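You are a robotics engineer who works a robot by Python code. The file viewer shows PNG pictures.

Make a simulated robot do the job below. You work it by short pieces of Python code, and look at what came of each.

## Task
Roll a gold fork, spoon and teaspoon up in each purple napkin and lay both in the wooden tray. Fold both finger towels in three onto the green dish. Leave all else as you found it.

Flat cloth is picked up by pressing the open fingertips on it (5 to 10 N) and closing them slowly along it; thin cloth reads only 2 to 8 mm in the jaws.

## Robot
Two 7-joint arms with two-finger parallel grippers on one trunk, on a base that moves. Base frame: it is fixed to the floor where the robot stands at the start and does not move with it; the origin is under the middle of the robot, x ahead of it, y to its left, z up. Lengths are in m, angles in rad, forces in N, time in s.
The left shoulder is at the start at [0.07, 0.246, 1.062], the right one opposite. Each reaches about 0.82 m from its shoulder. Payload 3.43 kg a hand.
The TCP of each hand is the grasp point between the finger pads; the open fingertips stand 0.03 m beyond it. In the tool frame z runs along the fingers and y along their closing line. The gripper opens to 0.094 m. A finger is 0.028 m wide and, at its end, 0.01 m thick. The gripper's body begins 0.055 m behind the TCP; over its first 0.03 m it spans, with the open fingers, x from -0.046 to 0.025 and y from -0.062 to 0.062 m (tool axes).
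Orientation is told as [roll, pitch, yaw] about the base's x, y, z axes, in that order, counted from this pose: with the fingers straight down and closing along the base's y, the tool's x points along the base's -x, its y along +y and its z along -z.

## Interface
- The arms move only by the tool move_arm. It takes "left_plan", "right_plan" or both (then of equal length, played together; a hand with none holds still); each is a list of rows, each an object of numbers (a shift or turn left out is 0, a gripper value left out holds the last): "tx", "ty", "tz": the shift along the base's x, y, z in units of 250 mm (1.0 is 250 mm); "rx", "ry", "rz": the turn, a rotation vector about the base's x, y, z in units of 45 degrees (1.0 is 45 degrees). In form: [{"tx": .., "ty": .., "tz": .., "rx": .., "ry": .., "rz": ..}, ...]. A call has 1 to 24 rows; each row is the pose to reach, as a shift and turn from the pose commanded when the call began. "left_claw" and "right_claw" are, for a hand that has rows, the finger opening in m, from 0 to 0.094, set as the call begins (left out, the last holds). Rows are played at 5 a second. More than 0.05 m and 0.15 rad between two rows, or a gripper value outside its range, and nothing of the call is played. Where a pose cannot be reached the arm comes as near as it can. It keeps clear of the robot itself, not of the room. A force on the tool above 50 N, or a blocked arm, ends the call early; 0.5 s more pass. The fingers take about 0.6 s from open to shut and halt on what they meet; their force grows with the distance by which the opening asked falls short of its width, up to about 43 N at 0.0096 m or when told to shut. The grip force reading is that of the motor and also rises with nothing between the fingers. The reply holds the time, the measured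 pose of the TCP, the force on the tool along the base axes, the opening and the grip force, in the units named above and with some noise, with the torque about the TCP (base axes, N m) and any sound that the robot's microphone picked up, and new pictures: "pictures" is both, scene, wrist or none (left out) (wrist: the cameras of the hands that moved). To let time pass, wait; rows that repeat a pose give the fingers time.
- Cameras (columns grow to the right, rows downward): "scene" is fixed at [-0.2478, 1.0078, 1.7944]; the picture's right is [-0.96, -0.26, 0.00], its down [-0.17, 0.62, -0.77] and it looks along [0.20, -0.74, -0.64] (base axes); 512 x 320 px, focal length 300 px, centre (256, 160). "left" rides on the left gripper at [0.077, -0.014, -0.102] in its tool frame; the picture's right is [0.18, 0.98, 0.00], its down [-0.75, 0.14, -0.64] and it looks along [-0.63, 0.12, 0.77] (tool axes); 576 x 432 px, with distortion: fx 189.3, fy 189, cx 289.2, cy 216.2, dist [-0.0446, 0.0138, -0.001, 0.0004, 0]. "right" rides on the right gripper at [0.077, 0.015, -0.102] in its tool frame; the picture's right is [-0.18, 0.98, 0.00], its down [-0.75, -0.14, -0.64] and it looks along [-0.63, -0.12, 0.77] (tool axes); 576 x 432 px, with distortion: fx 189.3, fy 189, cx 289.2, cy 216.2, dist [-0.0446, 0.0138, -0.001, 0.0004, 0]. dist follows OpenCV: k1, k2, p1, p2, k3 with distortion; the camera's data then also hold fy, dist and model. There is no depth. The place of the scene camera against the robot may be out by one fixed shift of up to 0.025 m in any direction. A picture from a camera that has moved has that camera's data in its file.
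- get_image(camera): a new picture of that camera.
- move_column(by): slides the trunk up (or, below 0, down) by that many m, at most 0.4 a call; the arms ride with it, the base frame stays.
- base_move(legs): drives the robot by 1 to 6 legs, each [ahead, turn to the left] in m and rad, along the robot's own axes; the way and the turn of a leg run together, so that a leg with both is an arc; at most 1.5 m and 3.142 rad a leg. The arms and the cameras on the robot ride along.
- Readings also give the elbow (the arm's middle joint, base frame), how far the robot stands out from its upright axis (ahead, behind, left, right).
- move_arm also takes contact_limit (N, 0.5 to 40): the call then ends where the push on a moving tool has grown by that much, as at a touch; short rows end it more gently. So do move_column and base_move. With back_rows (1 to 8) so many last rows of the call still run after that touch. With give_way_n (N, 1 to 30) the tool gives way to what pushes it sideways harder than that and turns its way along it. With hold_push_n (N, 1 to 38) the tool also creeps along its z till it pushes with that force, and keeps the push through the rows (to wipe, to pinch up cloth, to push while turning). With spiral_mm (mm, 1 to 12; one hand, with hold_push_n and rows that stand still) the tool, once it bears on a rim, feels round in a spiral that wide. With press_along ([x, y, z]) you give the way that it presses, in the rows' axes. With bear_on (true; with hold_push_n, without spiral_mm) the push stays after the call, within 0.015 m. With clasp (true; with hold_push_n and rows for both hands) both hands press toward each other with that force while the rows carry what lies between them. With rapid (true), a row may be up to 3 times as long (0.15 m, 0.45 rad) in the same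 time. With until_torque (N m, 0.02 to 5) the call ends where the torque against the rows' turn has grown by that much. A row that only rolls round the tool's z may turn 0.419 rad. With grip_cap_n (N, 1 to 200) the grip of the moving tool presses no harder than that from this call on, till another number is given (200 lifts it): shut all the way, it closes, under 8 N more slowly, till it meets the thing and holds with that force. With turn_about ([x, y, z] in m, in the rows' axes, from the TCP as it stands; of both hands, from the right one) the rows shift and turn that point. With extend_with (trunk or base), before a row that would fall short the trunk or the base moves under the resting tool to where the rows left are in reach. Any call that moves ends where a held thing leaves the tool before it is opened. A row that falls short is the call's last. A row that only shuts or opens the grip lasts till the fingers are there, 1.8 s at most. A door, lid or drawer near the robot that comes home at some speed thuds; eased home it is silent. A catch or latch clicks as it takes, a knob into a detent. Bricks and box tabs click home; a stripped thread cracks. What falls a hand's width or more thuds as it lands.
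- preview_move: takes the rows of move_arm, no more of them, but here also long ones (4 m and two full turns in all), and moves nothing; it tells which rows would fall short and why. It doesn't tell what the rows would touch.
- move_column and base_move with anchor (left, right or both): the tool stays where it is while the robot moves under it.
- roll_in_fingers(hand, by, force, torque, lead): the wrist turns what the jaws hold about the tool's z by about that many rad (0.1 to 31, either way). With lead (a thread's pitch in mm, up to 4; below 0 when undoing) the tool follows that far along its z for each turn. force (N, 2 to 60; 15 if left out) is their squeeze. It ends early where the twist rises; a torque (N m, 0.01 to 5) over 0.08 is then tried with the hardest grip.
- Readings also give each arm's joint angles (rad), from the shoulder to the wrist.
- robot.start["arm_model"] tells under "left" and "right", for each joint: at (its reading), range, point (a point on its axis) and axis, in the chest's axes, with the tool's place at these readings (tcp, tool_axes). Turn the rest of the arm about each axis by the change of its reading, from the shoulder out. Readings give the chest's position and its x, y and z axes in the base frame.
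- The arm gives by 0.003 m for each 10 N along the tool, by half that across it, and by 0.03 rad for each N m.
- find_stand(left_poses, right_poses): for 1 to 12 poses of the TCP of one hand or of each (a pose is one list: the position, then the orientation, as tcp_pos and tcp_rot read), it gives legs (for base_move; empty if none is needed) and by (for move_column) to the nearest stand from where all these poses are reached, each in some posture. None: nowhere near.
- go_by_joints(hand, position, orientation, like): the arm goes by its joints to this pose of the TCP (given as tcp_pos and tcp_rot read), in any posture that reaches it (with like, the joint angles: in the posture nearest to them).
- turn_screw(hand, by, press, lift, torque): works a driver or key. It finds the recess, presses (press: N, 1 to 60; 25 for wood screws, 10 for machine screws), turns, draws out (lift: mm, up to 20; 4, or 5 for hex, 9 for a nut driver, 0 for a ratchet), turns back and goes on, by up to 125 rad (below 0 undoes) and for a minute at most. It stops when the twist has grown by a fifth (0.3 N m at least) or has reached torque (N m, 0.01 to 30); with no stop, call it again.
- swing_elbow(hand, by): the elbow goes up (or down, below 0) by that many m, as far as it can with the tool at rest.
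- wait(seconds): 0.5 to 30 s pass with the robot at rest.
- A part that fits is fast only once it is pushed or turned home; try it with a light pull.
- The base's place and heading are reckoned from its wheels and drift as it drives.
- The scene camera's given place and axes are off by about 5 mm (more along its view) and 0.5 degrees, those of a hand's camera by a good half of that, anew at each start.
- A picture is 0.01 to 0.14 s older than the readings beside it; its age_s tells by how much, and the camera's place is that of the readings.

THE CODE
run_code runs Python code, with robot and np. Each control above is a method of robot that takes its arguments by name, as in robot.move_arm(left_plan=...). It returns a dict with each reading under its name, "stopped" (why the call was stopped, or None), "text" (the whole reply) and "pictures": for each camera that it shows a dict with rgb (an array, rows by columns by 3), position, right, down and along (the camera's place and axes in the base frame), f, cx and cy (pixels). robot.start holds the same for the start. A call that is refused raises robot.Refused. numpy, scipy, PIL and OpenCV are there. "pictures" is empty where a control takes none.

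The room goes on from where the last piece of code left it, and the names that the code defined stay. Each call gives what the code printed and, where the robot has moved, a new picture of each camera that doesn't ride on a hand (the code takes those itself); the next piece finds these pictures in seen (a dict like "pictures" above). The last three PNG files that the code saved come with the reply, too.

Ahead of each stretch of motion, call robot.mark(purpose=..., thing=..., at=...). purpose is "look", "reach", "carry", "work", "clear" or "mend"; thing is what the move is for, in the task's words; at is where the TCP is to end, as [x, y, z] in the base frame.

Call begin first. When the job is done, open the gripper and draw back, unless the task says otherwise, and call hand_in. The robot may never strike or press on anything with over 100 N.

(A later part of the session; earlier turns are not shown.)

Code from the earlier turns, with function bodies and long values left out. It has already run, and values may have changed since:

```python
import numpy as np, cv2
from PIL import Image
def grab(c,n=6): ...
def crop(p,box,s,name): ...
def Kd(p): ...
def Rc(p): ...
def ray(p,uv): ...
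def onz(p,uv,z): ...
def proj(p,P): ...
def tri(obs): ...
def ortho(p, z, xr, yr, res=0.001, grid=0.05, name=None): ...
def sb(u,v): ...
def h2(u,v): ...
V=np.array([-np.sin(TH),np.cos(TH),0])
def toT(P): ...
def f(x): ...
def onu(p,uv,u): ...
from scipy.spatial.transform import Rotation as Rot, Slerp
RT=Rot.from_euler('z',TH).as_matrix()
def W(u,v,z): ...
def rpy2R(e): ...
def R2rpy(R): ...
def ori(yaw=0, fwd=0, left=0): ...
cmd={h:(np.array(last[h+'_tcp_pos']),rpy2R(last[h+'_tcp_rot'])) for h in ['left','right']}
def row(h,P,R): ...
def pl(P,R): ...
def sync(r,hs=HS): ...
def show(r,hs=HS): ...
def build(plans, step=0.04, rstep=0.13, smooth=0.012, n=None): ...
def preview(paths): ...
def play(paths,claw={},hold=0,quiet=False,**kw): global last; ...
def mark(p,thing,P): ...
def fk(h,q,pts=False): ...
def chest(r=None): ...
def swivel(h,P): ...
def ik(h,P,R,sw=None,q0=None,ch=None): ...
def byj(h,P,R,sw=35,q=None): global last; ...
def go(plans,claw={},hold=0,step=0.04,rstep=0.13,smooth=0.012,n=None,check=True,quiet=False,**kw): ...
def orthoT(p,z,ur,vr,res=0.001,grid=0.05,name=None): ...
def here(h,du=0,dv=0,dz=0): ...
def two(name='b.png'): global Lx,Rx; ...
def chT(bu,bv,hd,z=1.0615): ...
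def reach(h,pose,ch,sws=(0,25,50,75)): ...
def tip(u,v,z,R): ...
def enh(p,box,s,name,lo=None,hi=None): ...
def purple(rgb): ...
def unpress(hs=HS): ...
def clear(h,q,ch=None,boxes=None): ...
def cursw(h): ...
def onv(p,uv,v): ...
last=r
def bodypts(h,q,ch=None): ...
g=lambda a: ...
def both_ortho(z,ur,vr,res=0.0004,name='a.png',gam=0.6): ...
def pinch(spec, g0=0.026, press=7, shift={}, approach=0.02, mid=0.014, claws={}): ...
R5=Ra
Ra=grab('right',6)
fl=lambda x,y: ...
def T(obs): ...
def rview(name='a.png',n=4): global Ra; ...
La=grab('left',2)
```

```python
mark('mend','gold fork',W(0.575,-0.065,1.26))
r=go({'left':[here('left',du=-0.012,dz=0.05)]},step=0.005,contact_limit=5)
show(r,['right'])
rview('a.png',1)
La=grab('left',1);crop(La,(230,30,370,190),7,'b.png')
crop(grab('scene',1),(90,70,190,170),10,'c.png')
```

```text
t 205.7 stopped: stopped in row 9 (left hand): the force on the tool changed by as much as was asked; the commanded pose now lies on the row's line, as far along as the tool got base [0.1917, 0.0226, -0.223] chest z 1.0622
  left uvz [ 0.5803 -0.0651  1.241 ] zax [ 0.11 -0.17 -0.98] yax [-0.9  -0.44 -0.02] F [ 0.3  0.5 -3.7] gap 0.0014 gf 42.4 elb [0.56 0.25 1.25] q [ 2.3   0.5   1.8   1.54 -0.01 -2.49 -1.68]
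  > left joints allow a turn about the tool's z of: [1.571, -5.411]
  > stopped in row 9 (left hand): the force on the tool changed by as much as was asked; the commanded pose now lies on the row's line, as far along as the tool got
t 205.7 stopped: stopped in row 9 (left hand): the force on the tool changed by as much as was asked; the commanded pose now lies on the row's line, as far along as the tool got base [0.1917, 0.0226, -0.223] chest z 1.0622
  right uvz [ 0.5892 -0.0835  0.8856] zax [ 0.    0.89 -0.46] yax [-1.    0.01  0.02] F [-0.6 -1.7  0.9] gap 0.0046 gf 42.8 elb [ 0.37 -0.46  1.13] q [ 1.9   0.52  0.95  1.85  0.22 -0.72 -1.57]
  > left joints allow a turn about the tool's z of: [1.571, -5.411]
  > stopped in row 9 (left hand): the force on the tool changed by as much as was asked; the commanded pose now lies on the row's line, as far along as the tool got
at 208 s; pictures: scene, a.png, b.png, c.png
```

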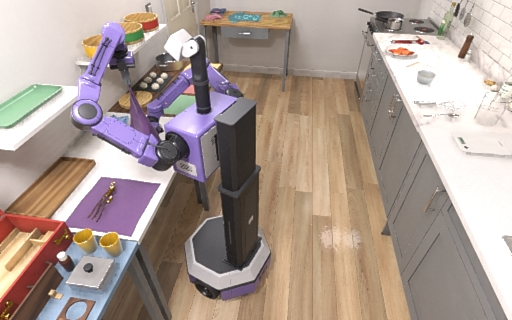

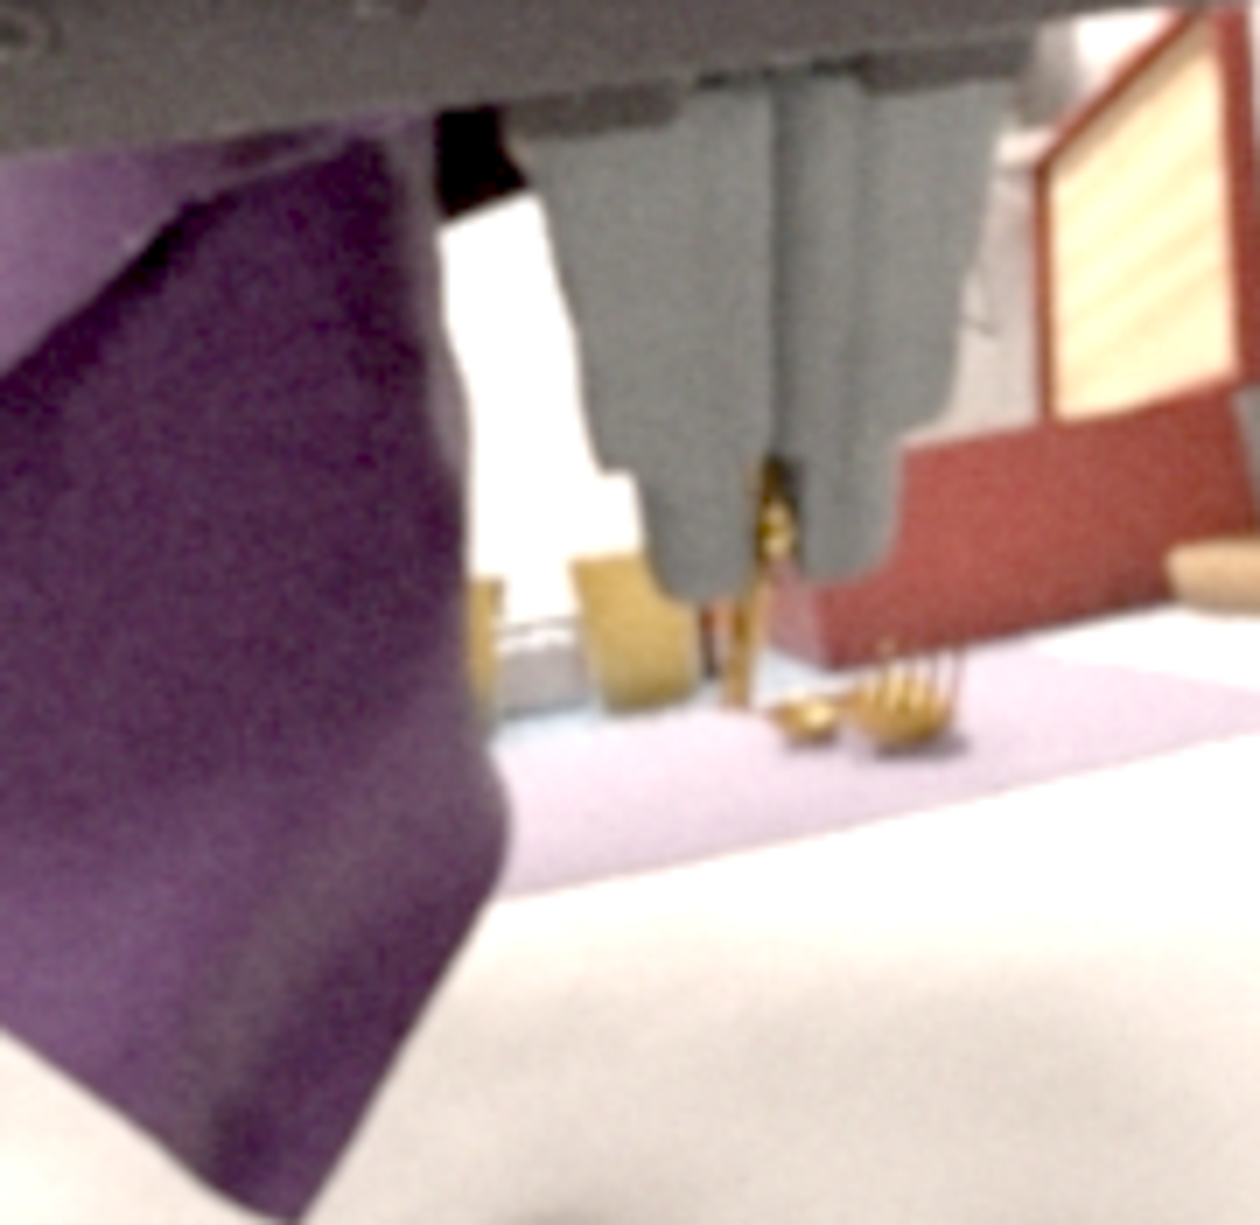

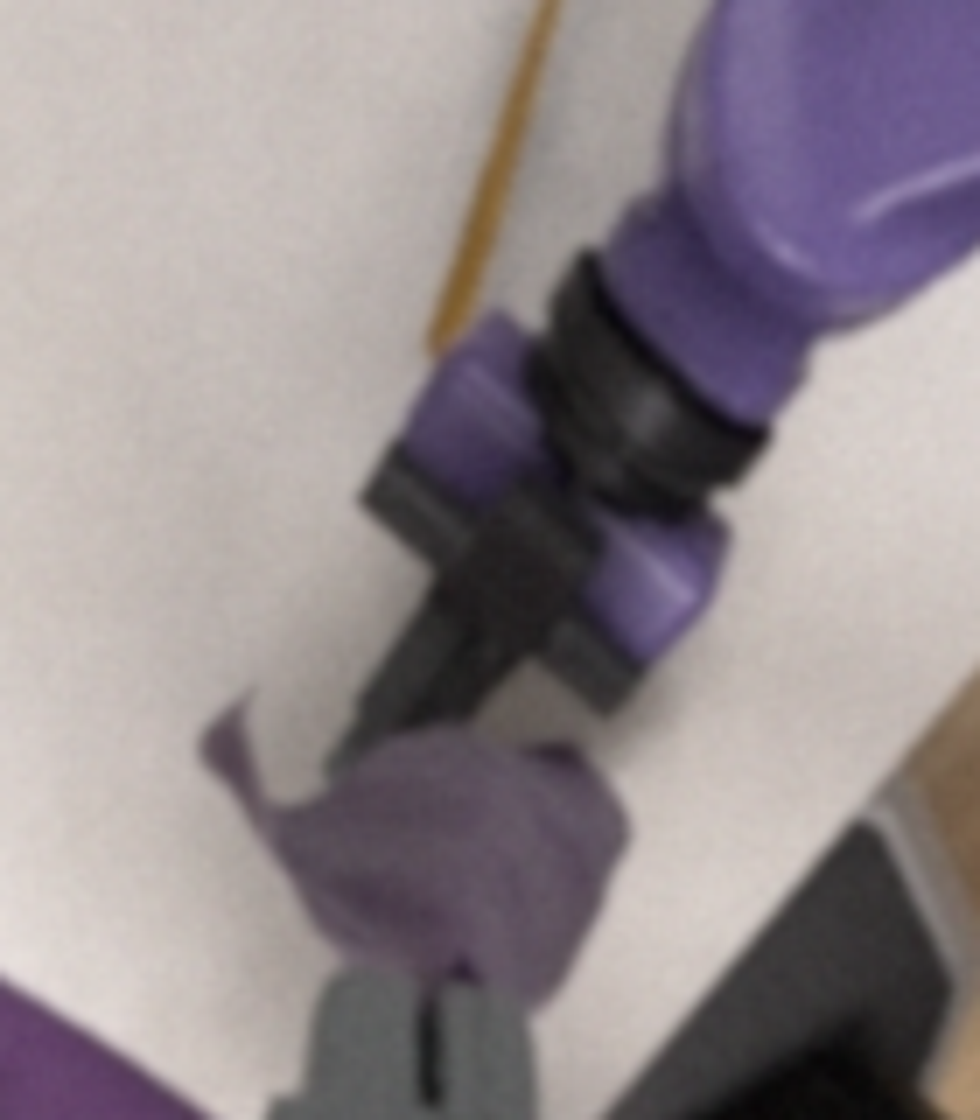

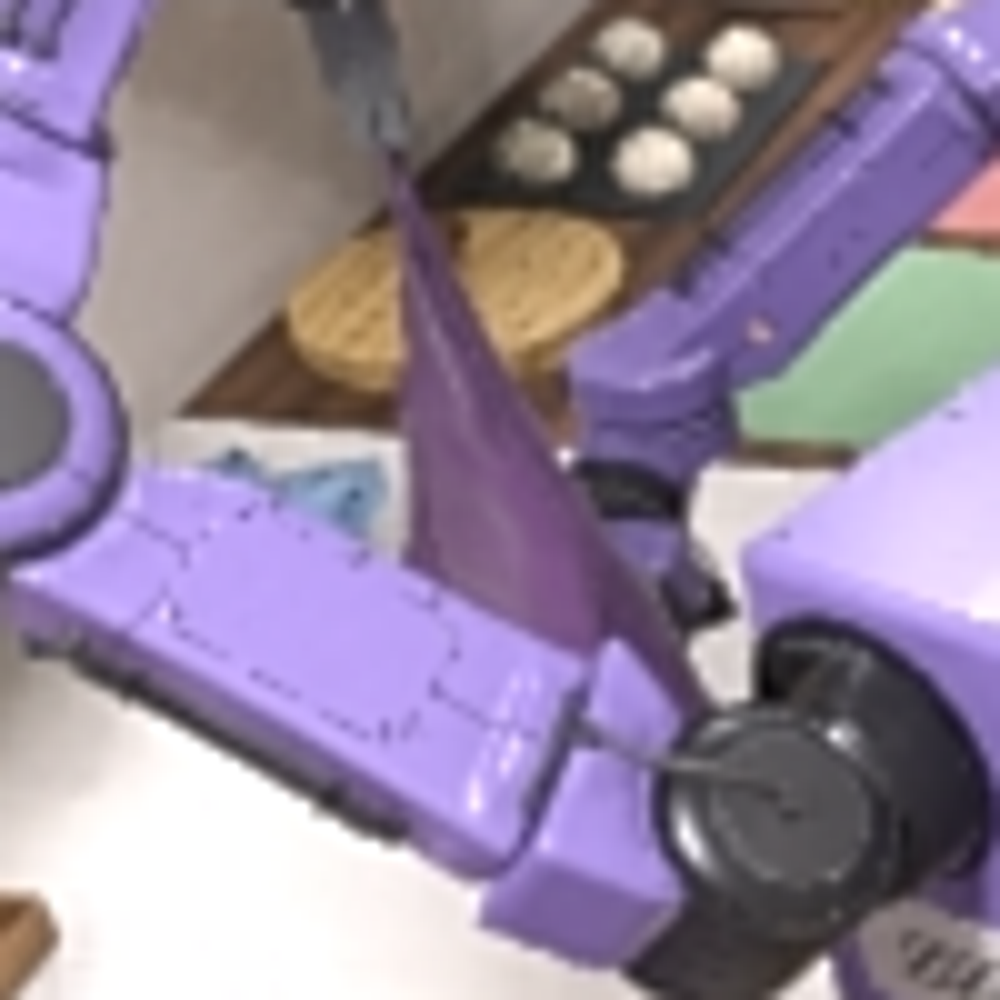

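```python
def rot_about(pose,axis,deg,pt):
    Q=Rot.from_rotvec(axis/np.linalg.norm(axis)*np.radians(deg)).as_matrix();return (pt+Q@(pose[0]-pt),Q@pose[1])
def tipof(h): return cmd[h][0]+0.03*cmd[h][1][:,2]
go({'right':[rot_about(cmd['right'],V,16,tipof('right')+W(0,0,0.004))]},rstep=0.08,quiet=True)
show(last)
r=go({'left':[here('left',du=0.0,dz=0.05)]},step=0.005,contact_limit=10)
show(r,['right'])
rview('a.png',1)
```

```text
t 208.9 stopped: None base [0.1917, 0.0226, -0.223] chest z 1.0622
  left uvz [ 0.58   -0.0642  1.2414] zax [ 0.1  -0.17 -0.98] yax [-0.9  -0.44 -0.02] F [ 1.1  0.4 -2. ] gap 0.0014 gf 42.9 elb [0.56 0.25 1.25] q [ 2.3   0.5   1.79  1.54 -0.   -2.49 -1.68]
  right uvz [ 0.5916 -0.0834  0.8844] zax [-0.12  0.88 -0.45] yax [-0.96  0.01  0.28] F [-0.6 -1.6 -0.2] gap 0.0046 gf 42.7 elb [ 0.39 -0.44  1.14] q [ 1.9   0.43  0.92  1.74  0.34 -0.93 -1.31]
  > right joints allow a turn about the tool's z of: [4.712, -2.967]
t 212.1 stopped: None base [0.1917, 0.0226, -0.223] chest z 1.0625
  left uvz [ 0.5805 -0.0646  1.291 ] zax [ 0.1  -0.17 -0.98] yax [-0.9  -0.44 -0.02] F [ 0.   0.4 -1.4] gap 0.0014 gf 42.6 elb [0.53 0.24 1.28] q [ 2.5   0.43  1.61  1.34  0.15 -2.52 -1.79]
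  > left joints allow a turn about the tool's z of: [1.571, -5.411]
t 212.1 stopped: None base [0.1917, 0.0226, -0.223] chest z 1.0625
  right uvz [ 0.5915 -0.0835  0.8846] zax [-0.12  0.88 -0.45] yax [-0.96  0.01  0.28] F [-0.7 -1.3 -1.2] gap 0.0046 gf 42.7 elb [ 0.39 -0.44  1.14] q [ 1.91  0.43  0.92  1.74  0.34 -0.93 -1.31]
  > left joints allow a turn about the tool's z of: [1.571, -5.411]
at 213 s; pictures: scene, a.png
```

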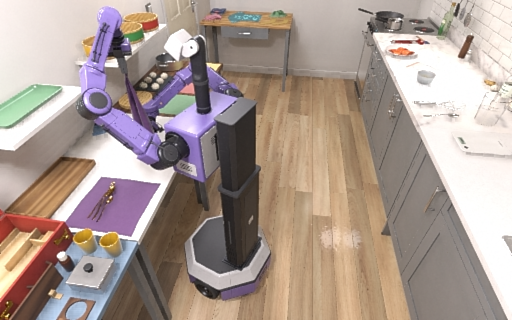

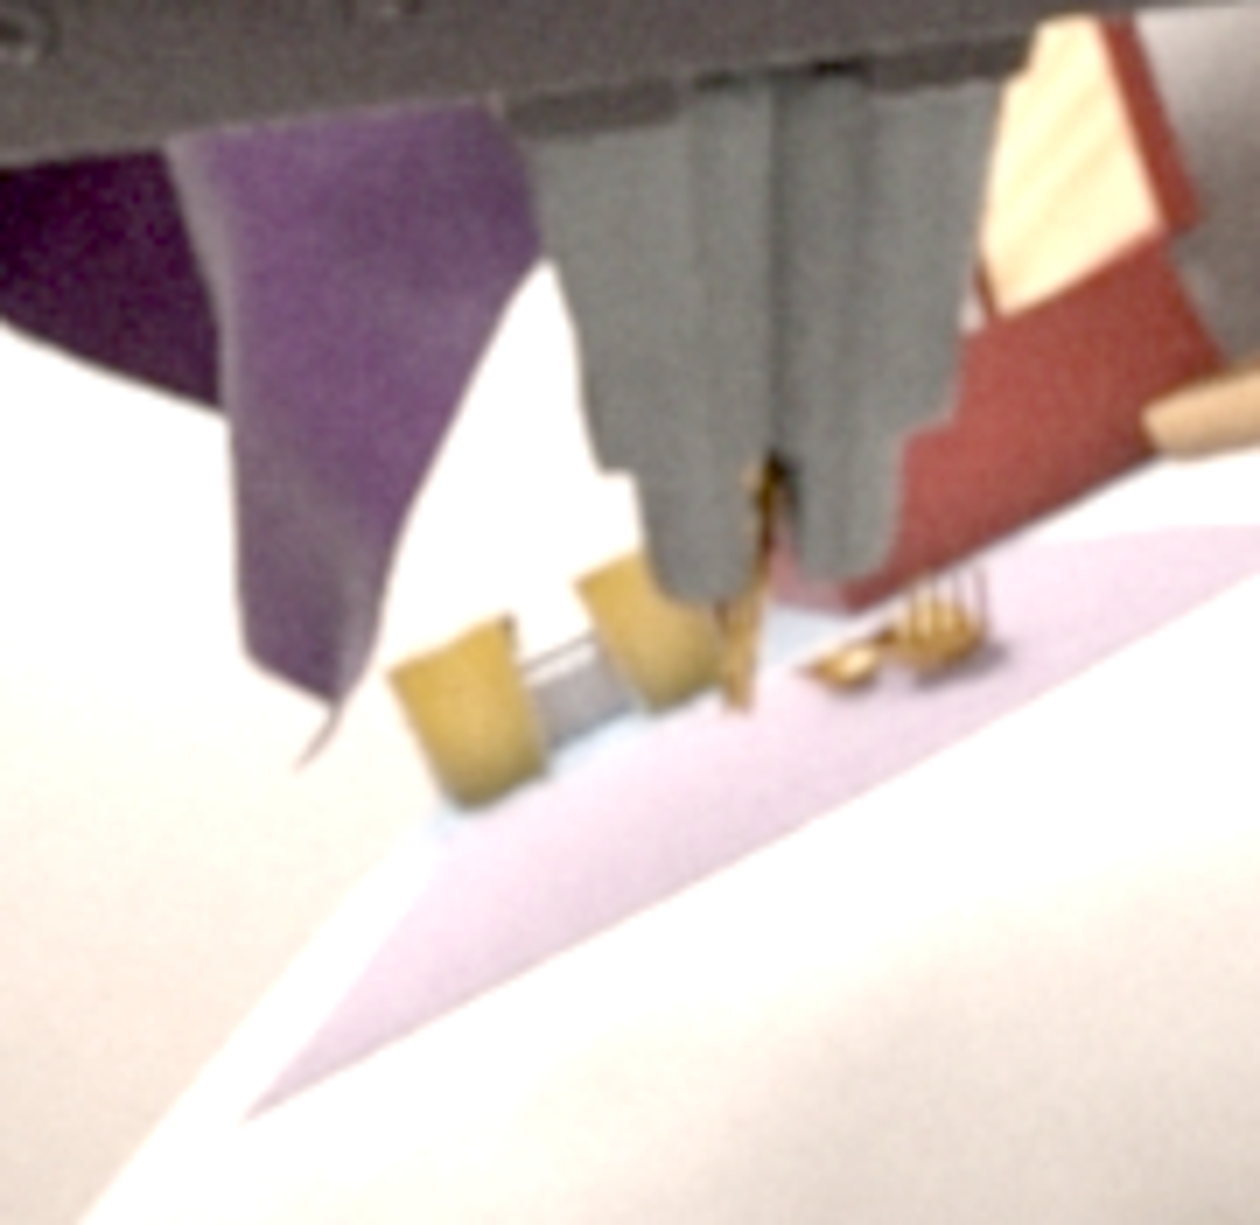

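```python
La=grab('left',3);crop(La,(200,30,380,200),7,'b.png')
crop(grab('scene',3),(90,50,190,170),10,'c.png')
Ra=grab('right',3);Image.fromarray(Ra['rgb'][::-1,::-1]).resize((1152,864),Image.BICUBIC).save('a.png')
```

```text
at 215 s; pictures: b.png, c.png, a.png
```

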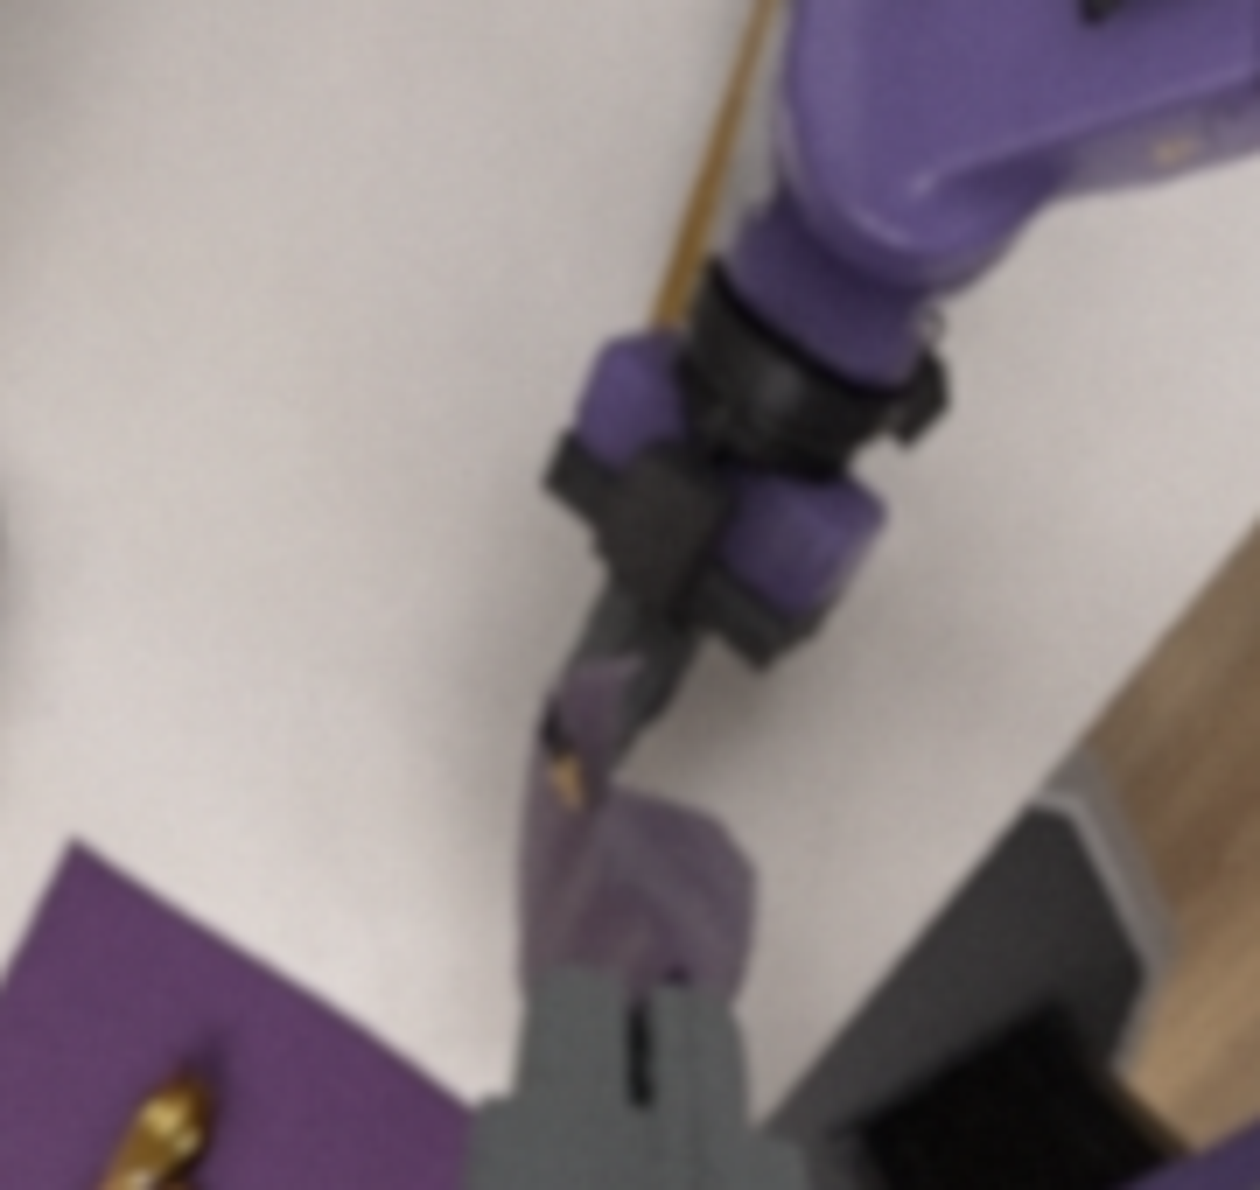

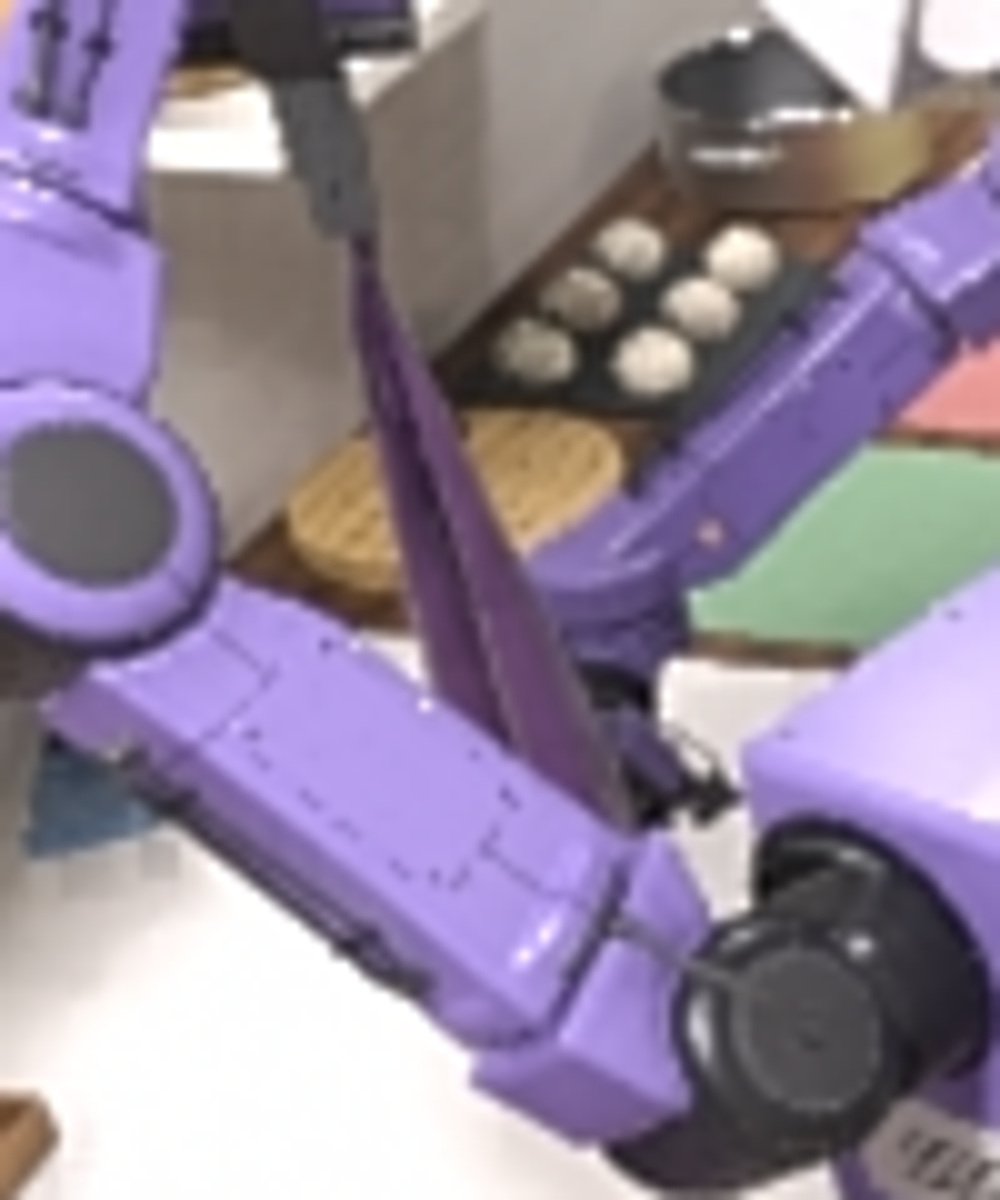

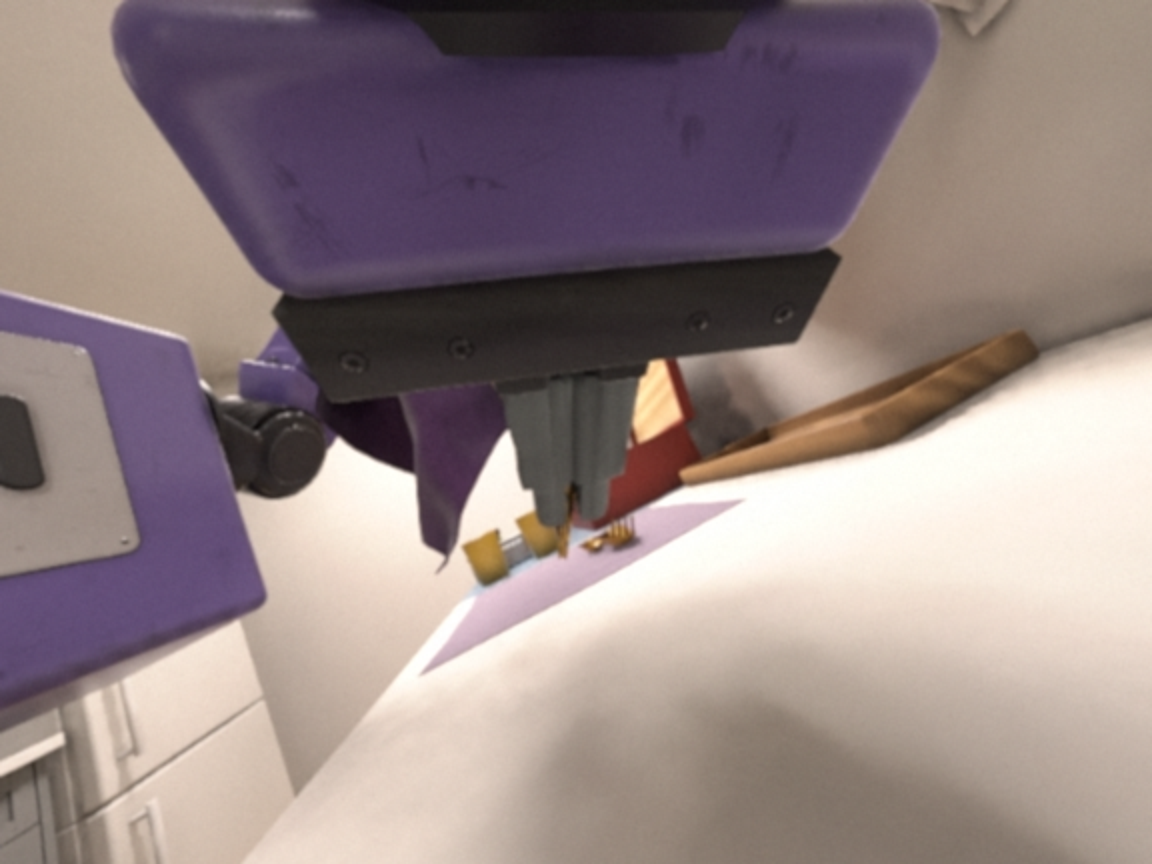

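```python
mark('mend','gold fork',W(0.59,-0.16,0.885))
r=go({'left':[here('left',dz=0.03),here('left',dz=0.035)],'right':[here('right',dv=-0.005,dz=-0.008),here('right',dv=-0.08,dz=-0.008)]},step=0.008,contact_limit=10)
La=grab('left',2);crop(La,(200,30,380,200),7,'b.png')
rview('a.png',1)
```

```text
t 218.9 stopped: None base [0.1917, 0.0226, -0.223] chest z 1.0625
  left uvz [ 0.5802 -0.065   1.3264] zax [ 0.1  -0.17 -0.98] yax [-0.9  -0.44 -0.02] F [ 0.6  0.2 -1.2] gap 0.0014 gf 43.2 elb [0.5  0.22 1.3 ] q [ 2.6   0.34  1.53  1.15  0.31 -2.64 -1.78]
  right uvz [ 0.5915 -0.1632  0.8768] zax [-0.12  0.88 -0.45] yax [-0.96  0.01  0.28] F [-0.4 -1.2 -1.2] gap 0.0046 gf 42.8 elb [ 0.36 -0.47  1.13] q [ 1.91  0.58  0.85  1.7   0.34 -1.13 -1.3 ]
  > left joints allow a turn about the tool's z of: [1.396, -5.236]
  > right joints allow a turn about the tool's z of: [4.712, -2.793]
at 221 s; pictures: scene, b.png, a.png
```

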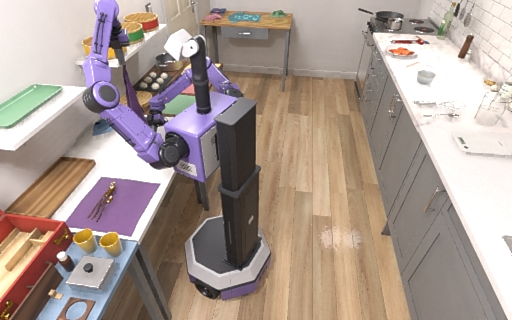

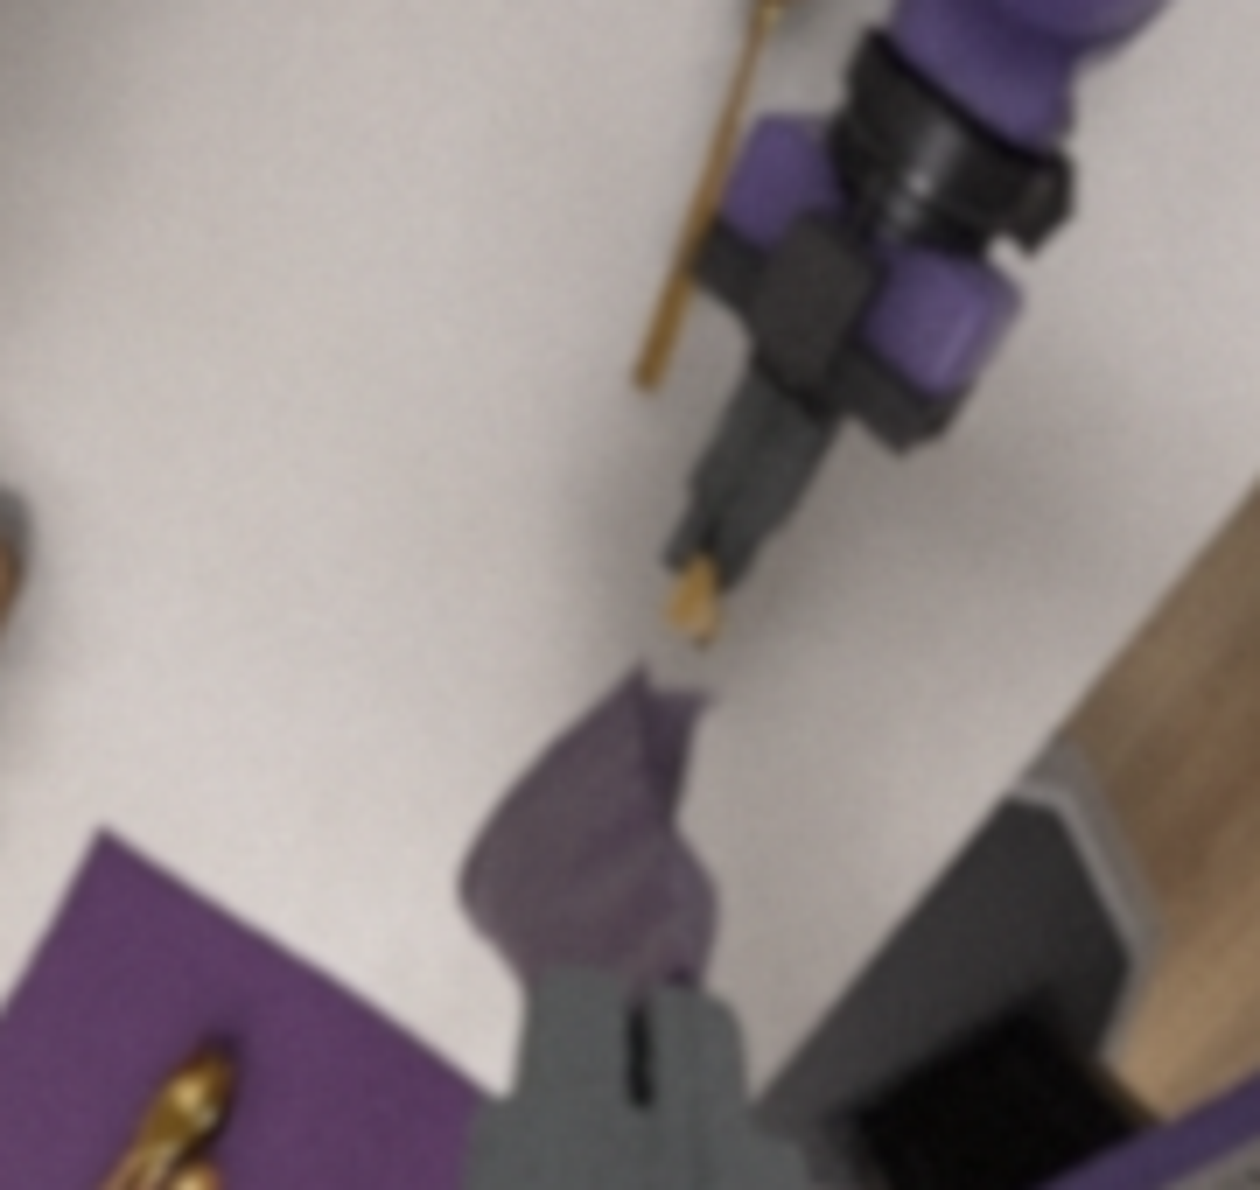

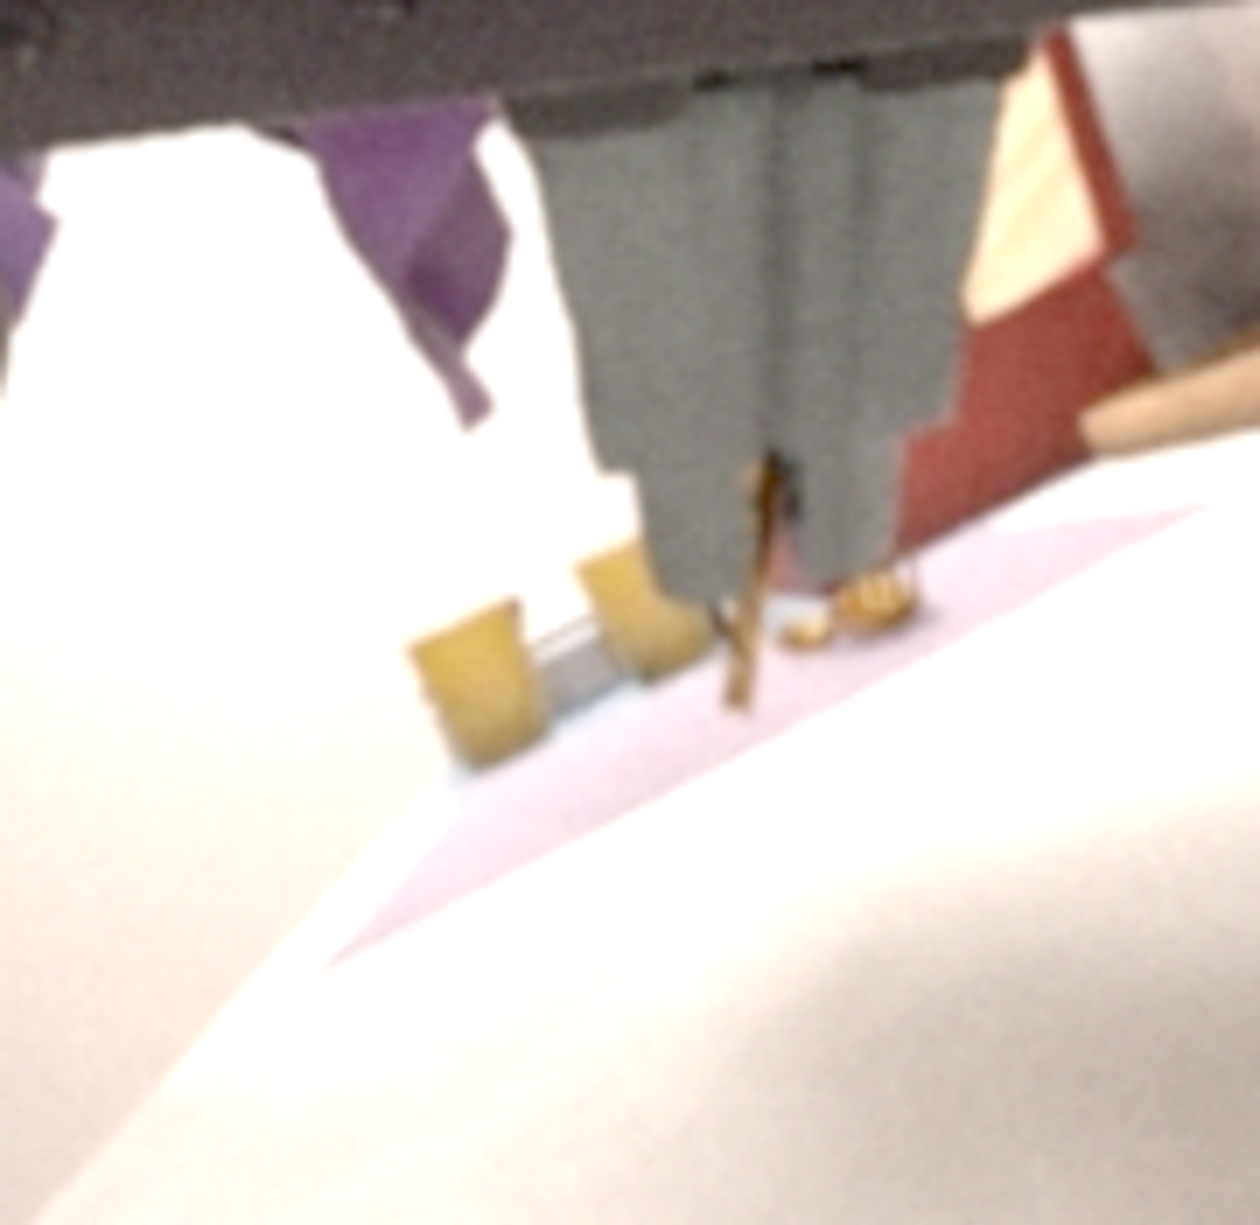

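```python
E=onz(La,(200+700/7-.5,30+630/7-.5),1.028);t0=tipof('right');d=(E-t0)/np.linalg.norm(E-t0);print(toT(E),toT(t0),toT(d))
Rr=cmd['right'][1];n=Rr[:,1]-d*(Rr[:,1]@d);n/=np.linalg.norm(n)   # concave side
def frame(a,b): return np.stack([a,b,np.cross(a,b)],1)
d2=W(1,0,0.0);n2=W(0,np.cos(np.radians(24)),np.sin(np.radians(24)))
Q=frame(d2,n2)@frame(d,n).T;Rf=Q@Rr;print(RT.T@Rf)
low=min((Rf@np.array([x,y,z-0.03]))[2] for x in [-0.046,0.025] for y in [-0.062,0.062] for z in [-0.055,-0.085]);print('body low',low,'cam',(Rf@np.array([0.1,0.015,-0.13]))[2])
Rm=Slerp([0,1],Rot.from_matrix([Rr,Rf]))(0.5).as_matrix()
pp=build({'right':[tip(0.54,-0.28,0.885,Rm),tip(0.49,-0.395,0.85,Rf)],'left':[here('left',dz=-0.05),here('left',dz=-0.095)]},step=0.03)
print(preview(pp))
```

```text
[ 0.5887 -0.1181  1.028 ] [ 0.5869 -0.136   0.8612] [0.0107 0.1069 0.9942]
[[-0.8966  0.2637 -0.3557]
 [ 0.074   0.8812  0.4669]
 [ 0.4366  0.3923 -0.8096]]
body low 0.02440963326182692 cam 0.15479250313988355
every row is in reach
at 224 s; pictures: scene
```

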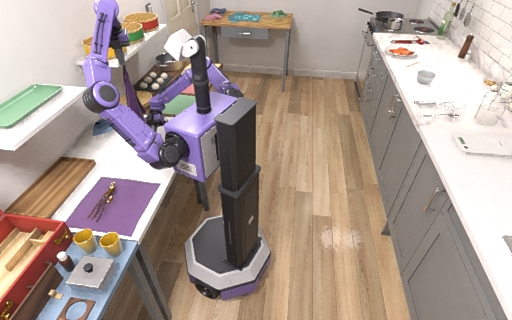

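```python
mark('mend','gold fork',W(0.50,-0.41,0.835))
play(pp)
r=go({'right':[tip(0.49,-0.395,0.83,Rf),tip(0.49,-0.395,0.806,Rf)]},step=0.006,smooth=0,contact_limit=3)
Ra=grab('right',1);A=Ra['rgb']
play({'right':[here('right',dz=0.004)]},claw={'right':0.03},hold=2,quiet=True)
go({'right':[(cmd['right'][0]-0.03*Rf[:,2]+W(0,0,0.02),Rf),tip(0.58,-0.37,0.89,ori(20))]},step=0.03)
Ra=grab('right',3)
Image.fromarray(np.hstack([A,Ra['rgb']])).resize((1536,576),Image.BICUBIC).save('b.png')
orthoT(Ra,0.806,(0.42,0.80),(-0.48,-0.08),res=0.0004,grid=0.02,name='a.png')
```

```text
t 227.7 stopped: None base [0.1917, 0.0226, -0.223] chest z 1.0623
  right uvz [ 0.5016 -0.4103  0.8762] zax [-0.35  0.46 -0.81] yax [0.27 0.88 0.38] F [-0.  -0.9  0.2] gap 0.0046 gf 43.2 elb [ 0.33 -0.42  1.25] q [ 2.44  0.37  0.02  1.67  0.41 -1.57  0.21]
  left uvz [ 0.5805 -0.0651  1.2314] zax [ 0.1  -0.17 -0.98] yax [-0.9  -0.44 -0.02] F [ 0.7 -0.1  0. ] gap 0.0014 gf 42.8 elb [0.55 0.26 1.25] q [ 2.37  0.53  1.68  1.58 -0.05 -2.35 -1.81]
  > left joints allow a turn about the tool's z of: [1.745, -5.411]
  > right joints allow a turn about the tool's z of: [3.142, -4.014]
t 230.5 stopped: stopped in row 8 (right hand): the force on the tool changed by as much as was asked; the commanded pose now lies on the row's line, as far along as the tool got base [0.1917, 0.0226, -0.223] chest z 1.0622
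  right uvz [ 0.5013 -0.4101  0.8422] zax [-0.35  0.46 -0.81] yax [0.27 0.88 0.39] F [-0.  -0.2  1.6] gap 0.0046 gf 42.3 elb [ 0.34 -0.43  1.23] q [ 2.35  0.38  0.03  1.66  0.38 -1.49  0.15]
  > right joints allow a turn about the tool's z of: [3.316, -4.014]
  > stopped in row 8 (right hand): the force on the tool changed by as much as was asked; the commanded pose now lies on the row's line, as far along as the tool got
t 233.6 stopped: None base [0.1917, 0.0226, -0.223] chest z 1.0623
  right uvz [ 0.5803 -0.3699  0.9202] zax [-0.   -0.01 -1.  ] yax [-0.34  0.94 -0.  ] F [-0.7 -1.3  0.7] gap 0.0304 gf 0.0 elb [ 0.31 -0.35  1.3 ] q [ 2.67  0.16  0.19  1.85 -0.03 -1.02 -0.12]
  > right joints allow a turn about the tool's z of: [2.094, -3.665]
at 234 s; pictures: scene, b.png, a.png
```

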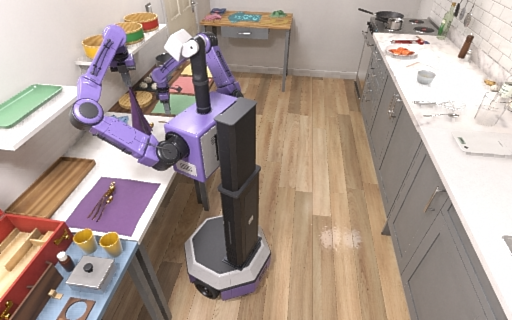

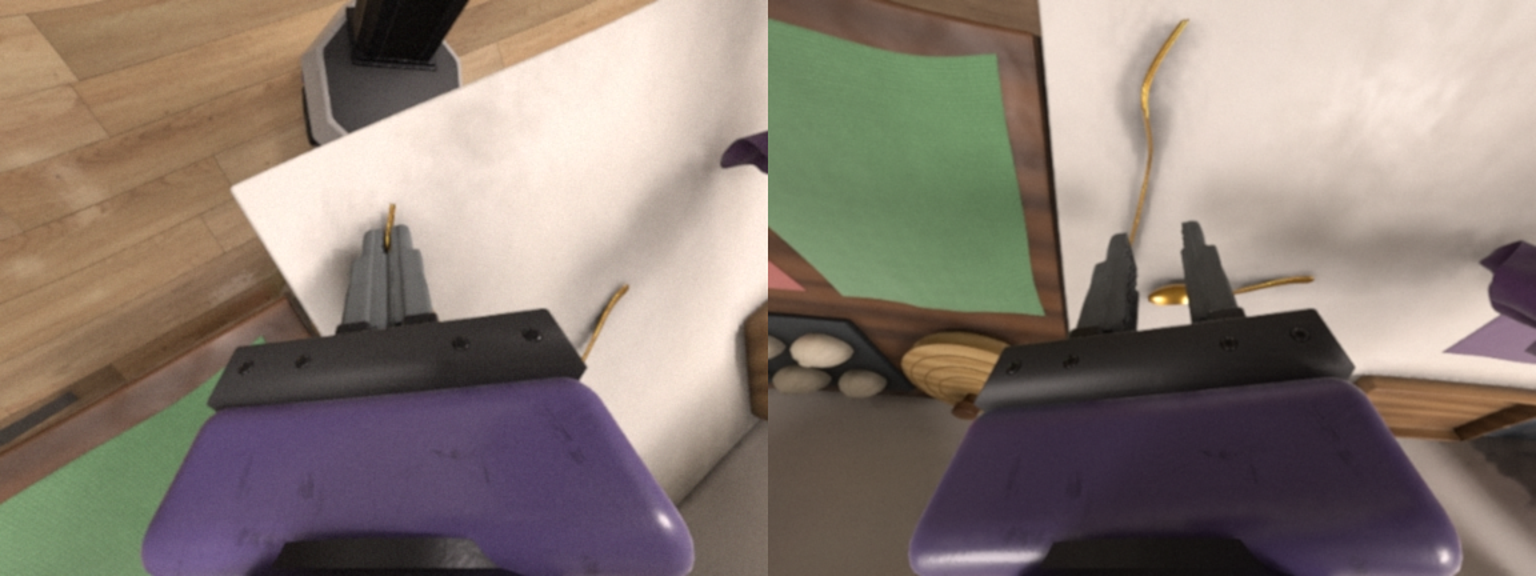

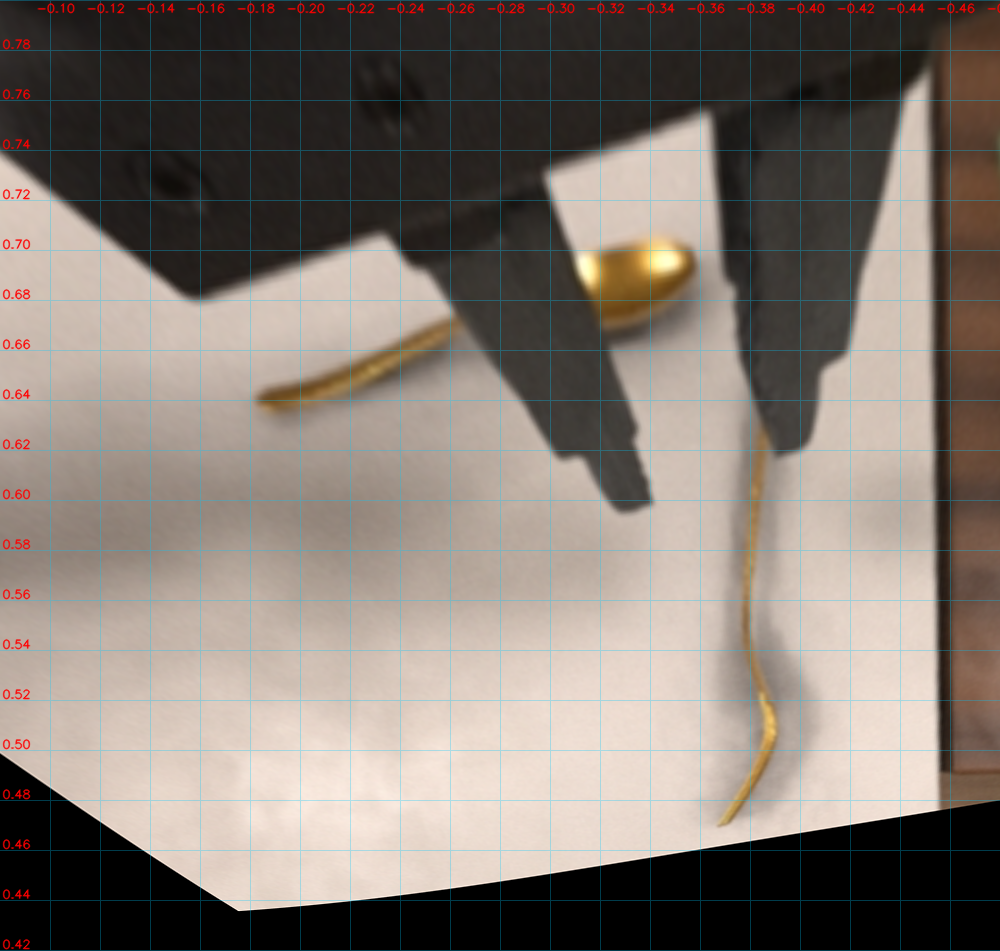

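```python
mark('mend','gold teaspoon',W(0.60,-0.24,0.94))
go({'right':[tip(0.60,-0.30,0.915,ori(60,0,40)),tip(0.60,-0.215,0.935,ori(90,0,76))]},claw={'right':0.094},step=0.03)
def rview2(name='a.png',n=4,box=(200,40,420,255),s=5.6):
    global Ra
    Ra=grab('right',n)
    a=Ra['rgb'][box[1]:box[3],box[0]:box[2]].astype(float);a=(255*((a-15).clip(0)/200).clip(0,1)**0.6).astype(np.uint8)
    Image.fromarray(a[::-1,::-1]).resize((int(a.shape[1]*s),int(a.shape[0]*s)),Image.BICUBIC).save(name)
rview2()
La=grab('left',3);crop(La,(220,60,360,200),7,'b.png')
crop(grab('scene',3),(90,70,190,170),10,'c.png')
r=robot.wait(seconds=0.5);last=r;show(r)
```

```text
t 237.3 stopped: None base [0.1917, 0.0226, -0.223] chest z 1.0624
  right uvz [ 0.5999 -0.2442  0.9422] zax [ 0.    0.97 -0.25] yax [-1.    0.01  0.  ] F [-0.1 -1.4 -0.9] gap 0.0938 gf 0.1 elb [ 0.3  -0.51  1.11] q [ 1.9   0.84  0.93  1.67  0.47 -1.34 -1.52]
  > right joints allow a turn about the tool's z of: [4.887, -2.269]
t 237.8 stopped: None base [0.1917, 0.0226, -0.223] chest z 1.0623
  left uvz [ 0.5802 -0.0649  1.2314] zax [ 0.1  -0.17 -0.98] yax [-0.9  -0.44 -0.02] F [ 0.5  0.4 -0.4] gap 0.0014 gf 42.6 elb [0.55 0.26 1.25] q [ 2.37  0.53  1.68  1.58 -0.05 -2.35 -1.81]
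  right uvz [ 0.5998 -0.2439  0.942 ] zax [ 0.    0.97 -0.25] yax [-1.    0.01  0.  ] F [ 0.  -1.4 -0.8] gap 0.0938 gf 0.1 elb [ 0.3  -0.51  1.11] q [ 1.9   0.84  0.93  1.67  0.47 -1.34 -1.52]
at 238 s; pictures: scene, a.png, b.png, c.png
```

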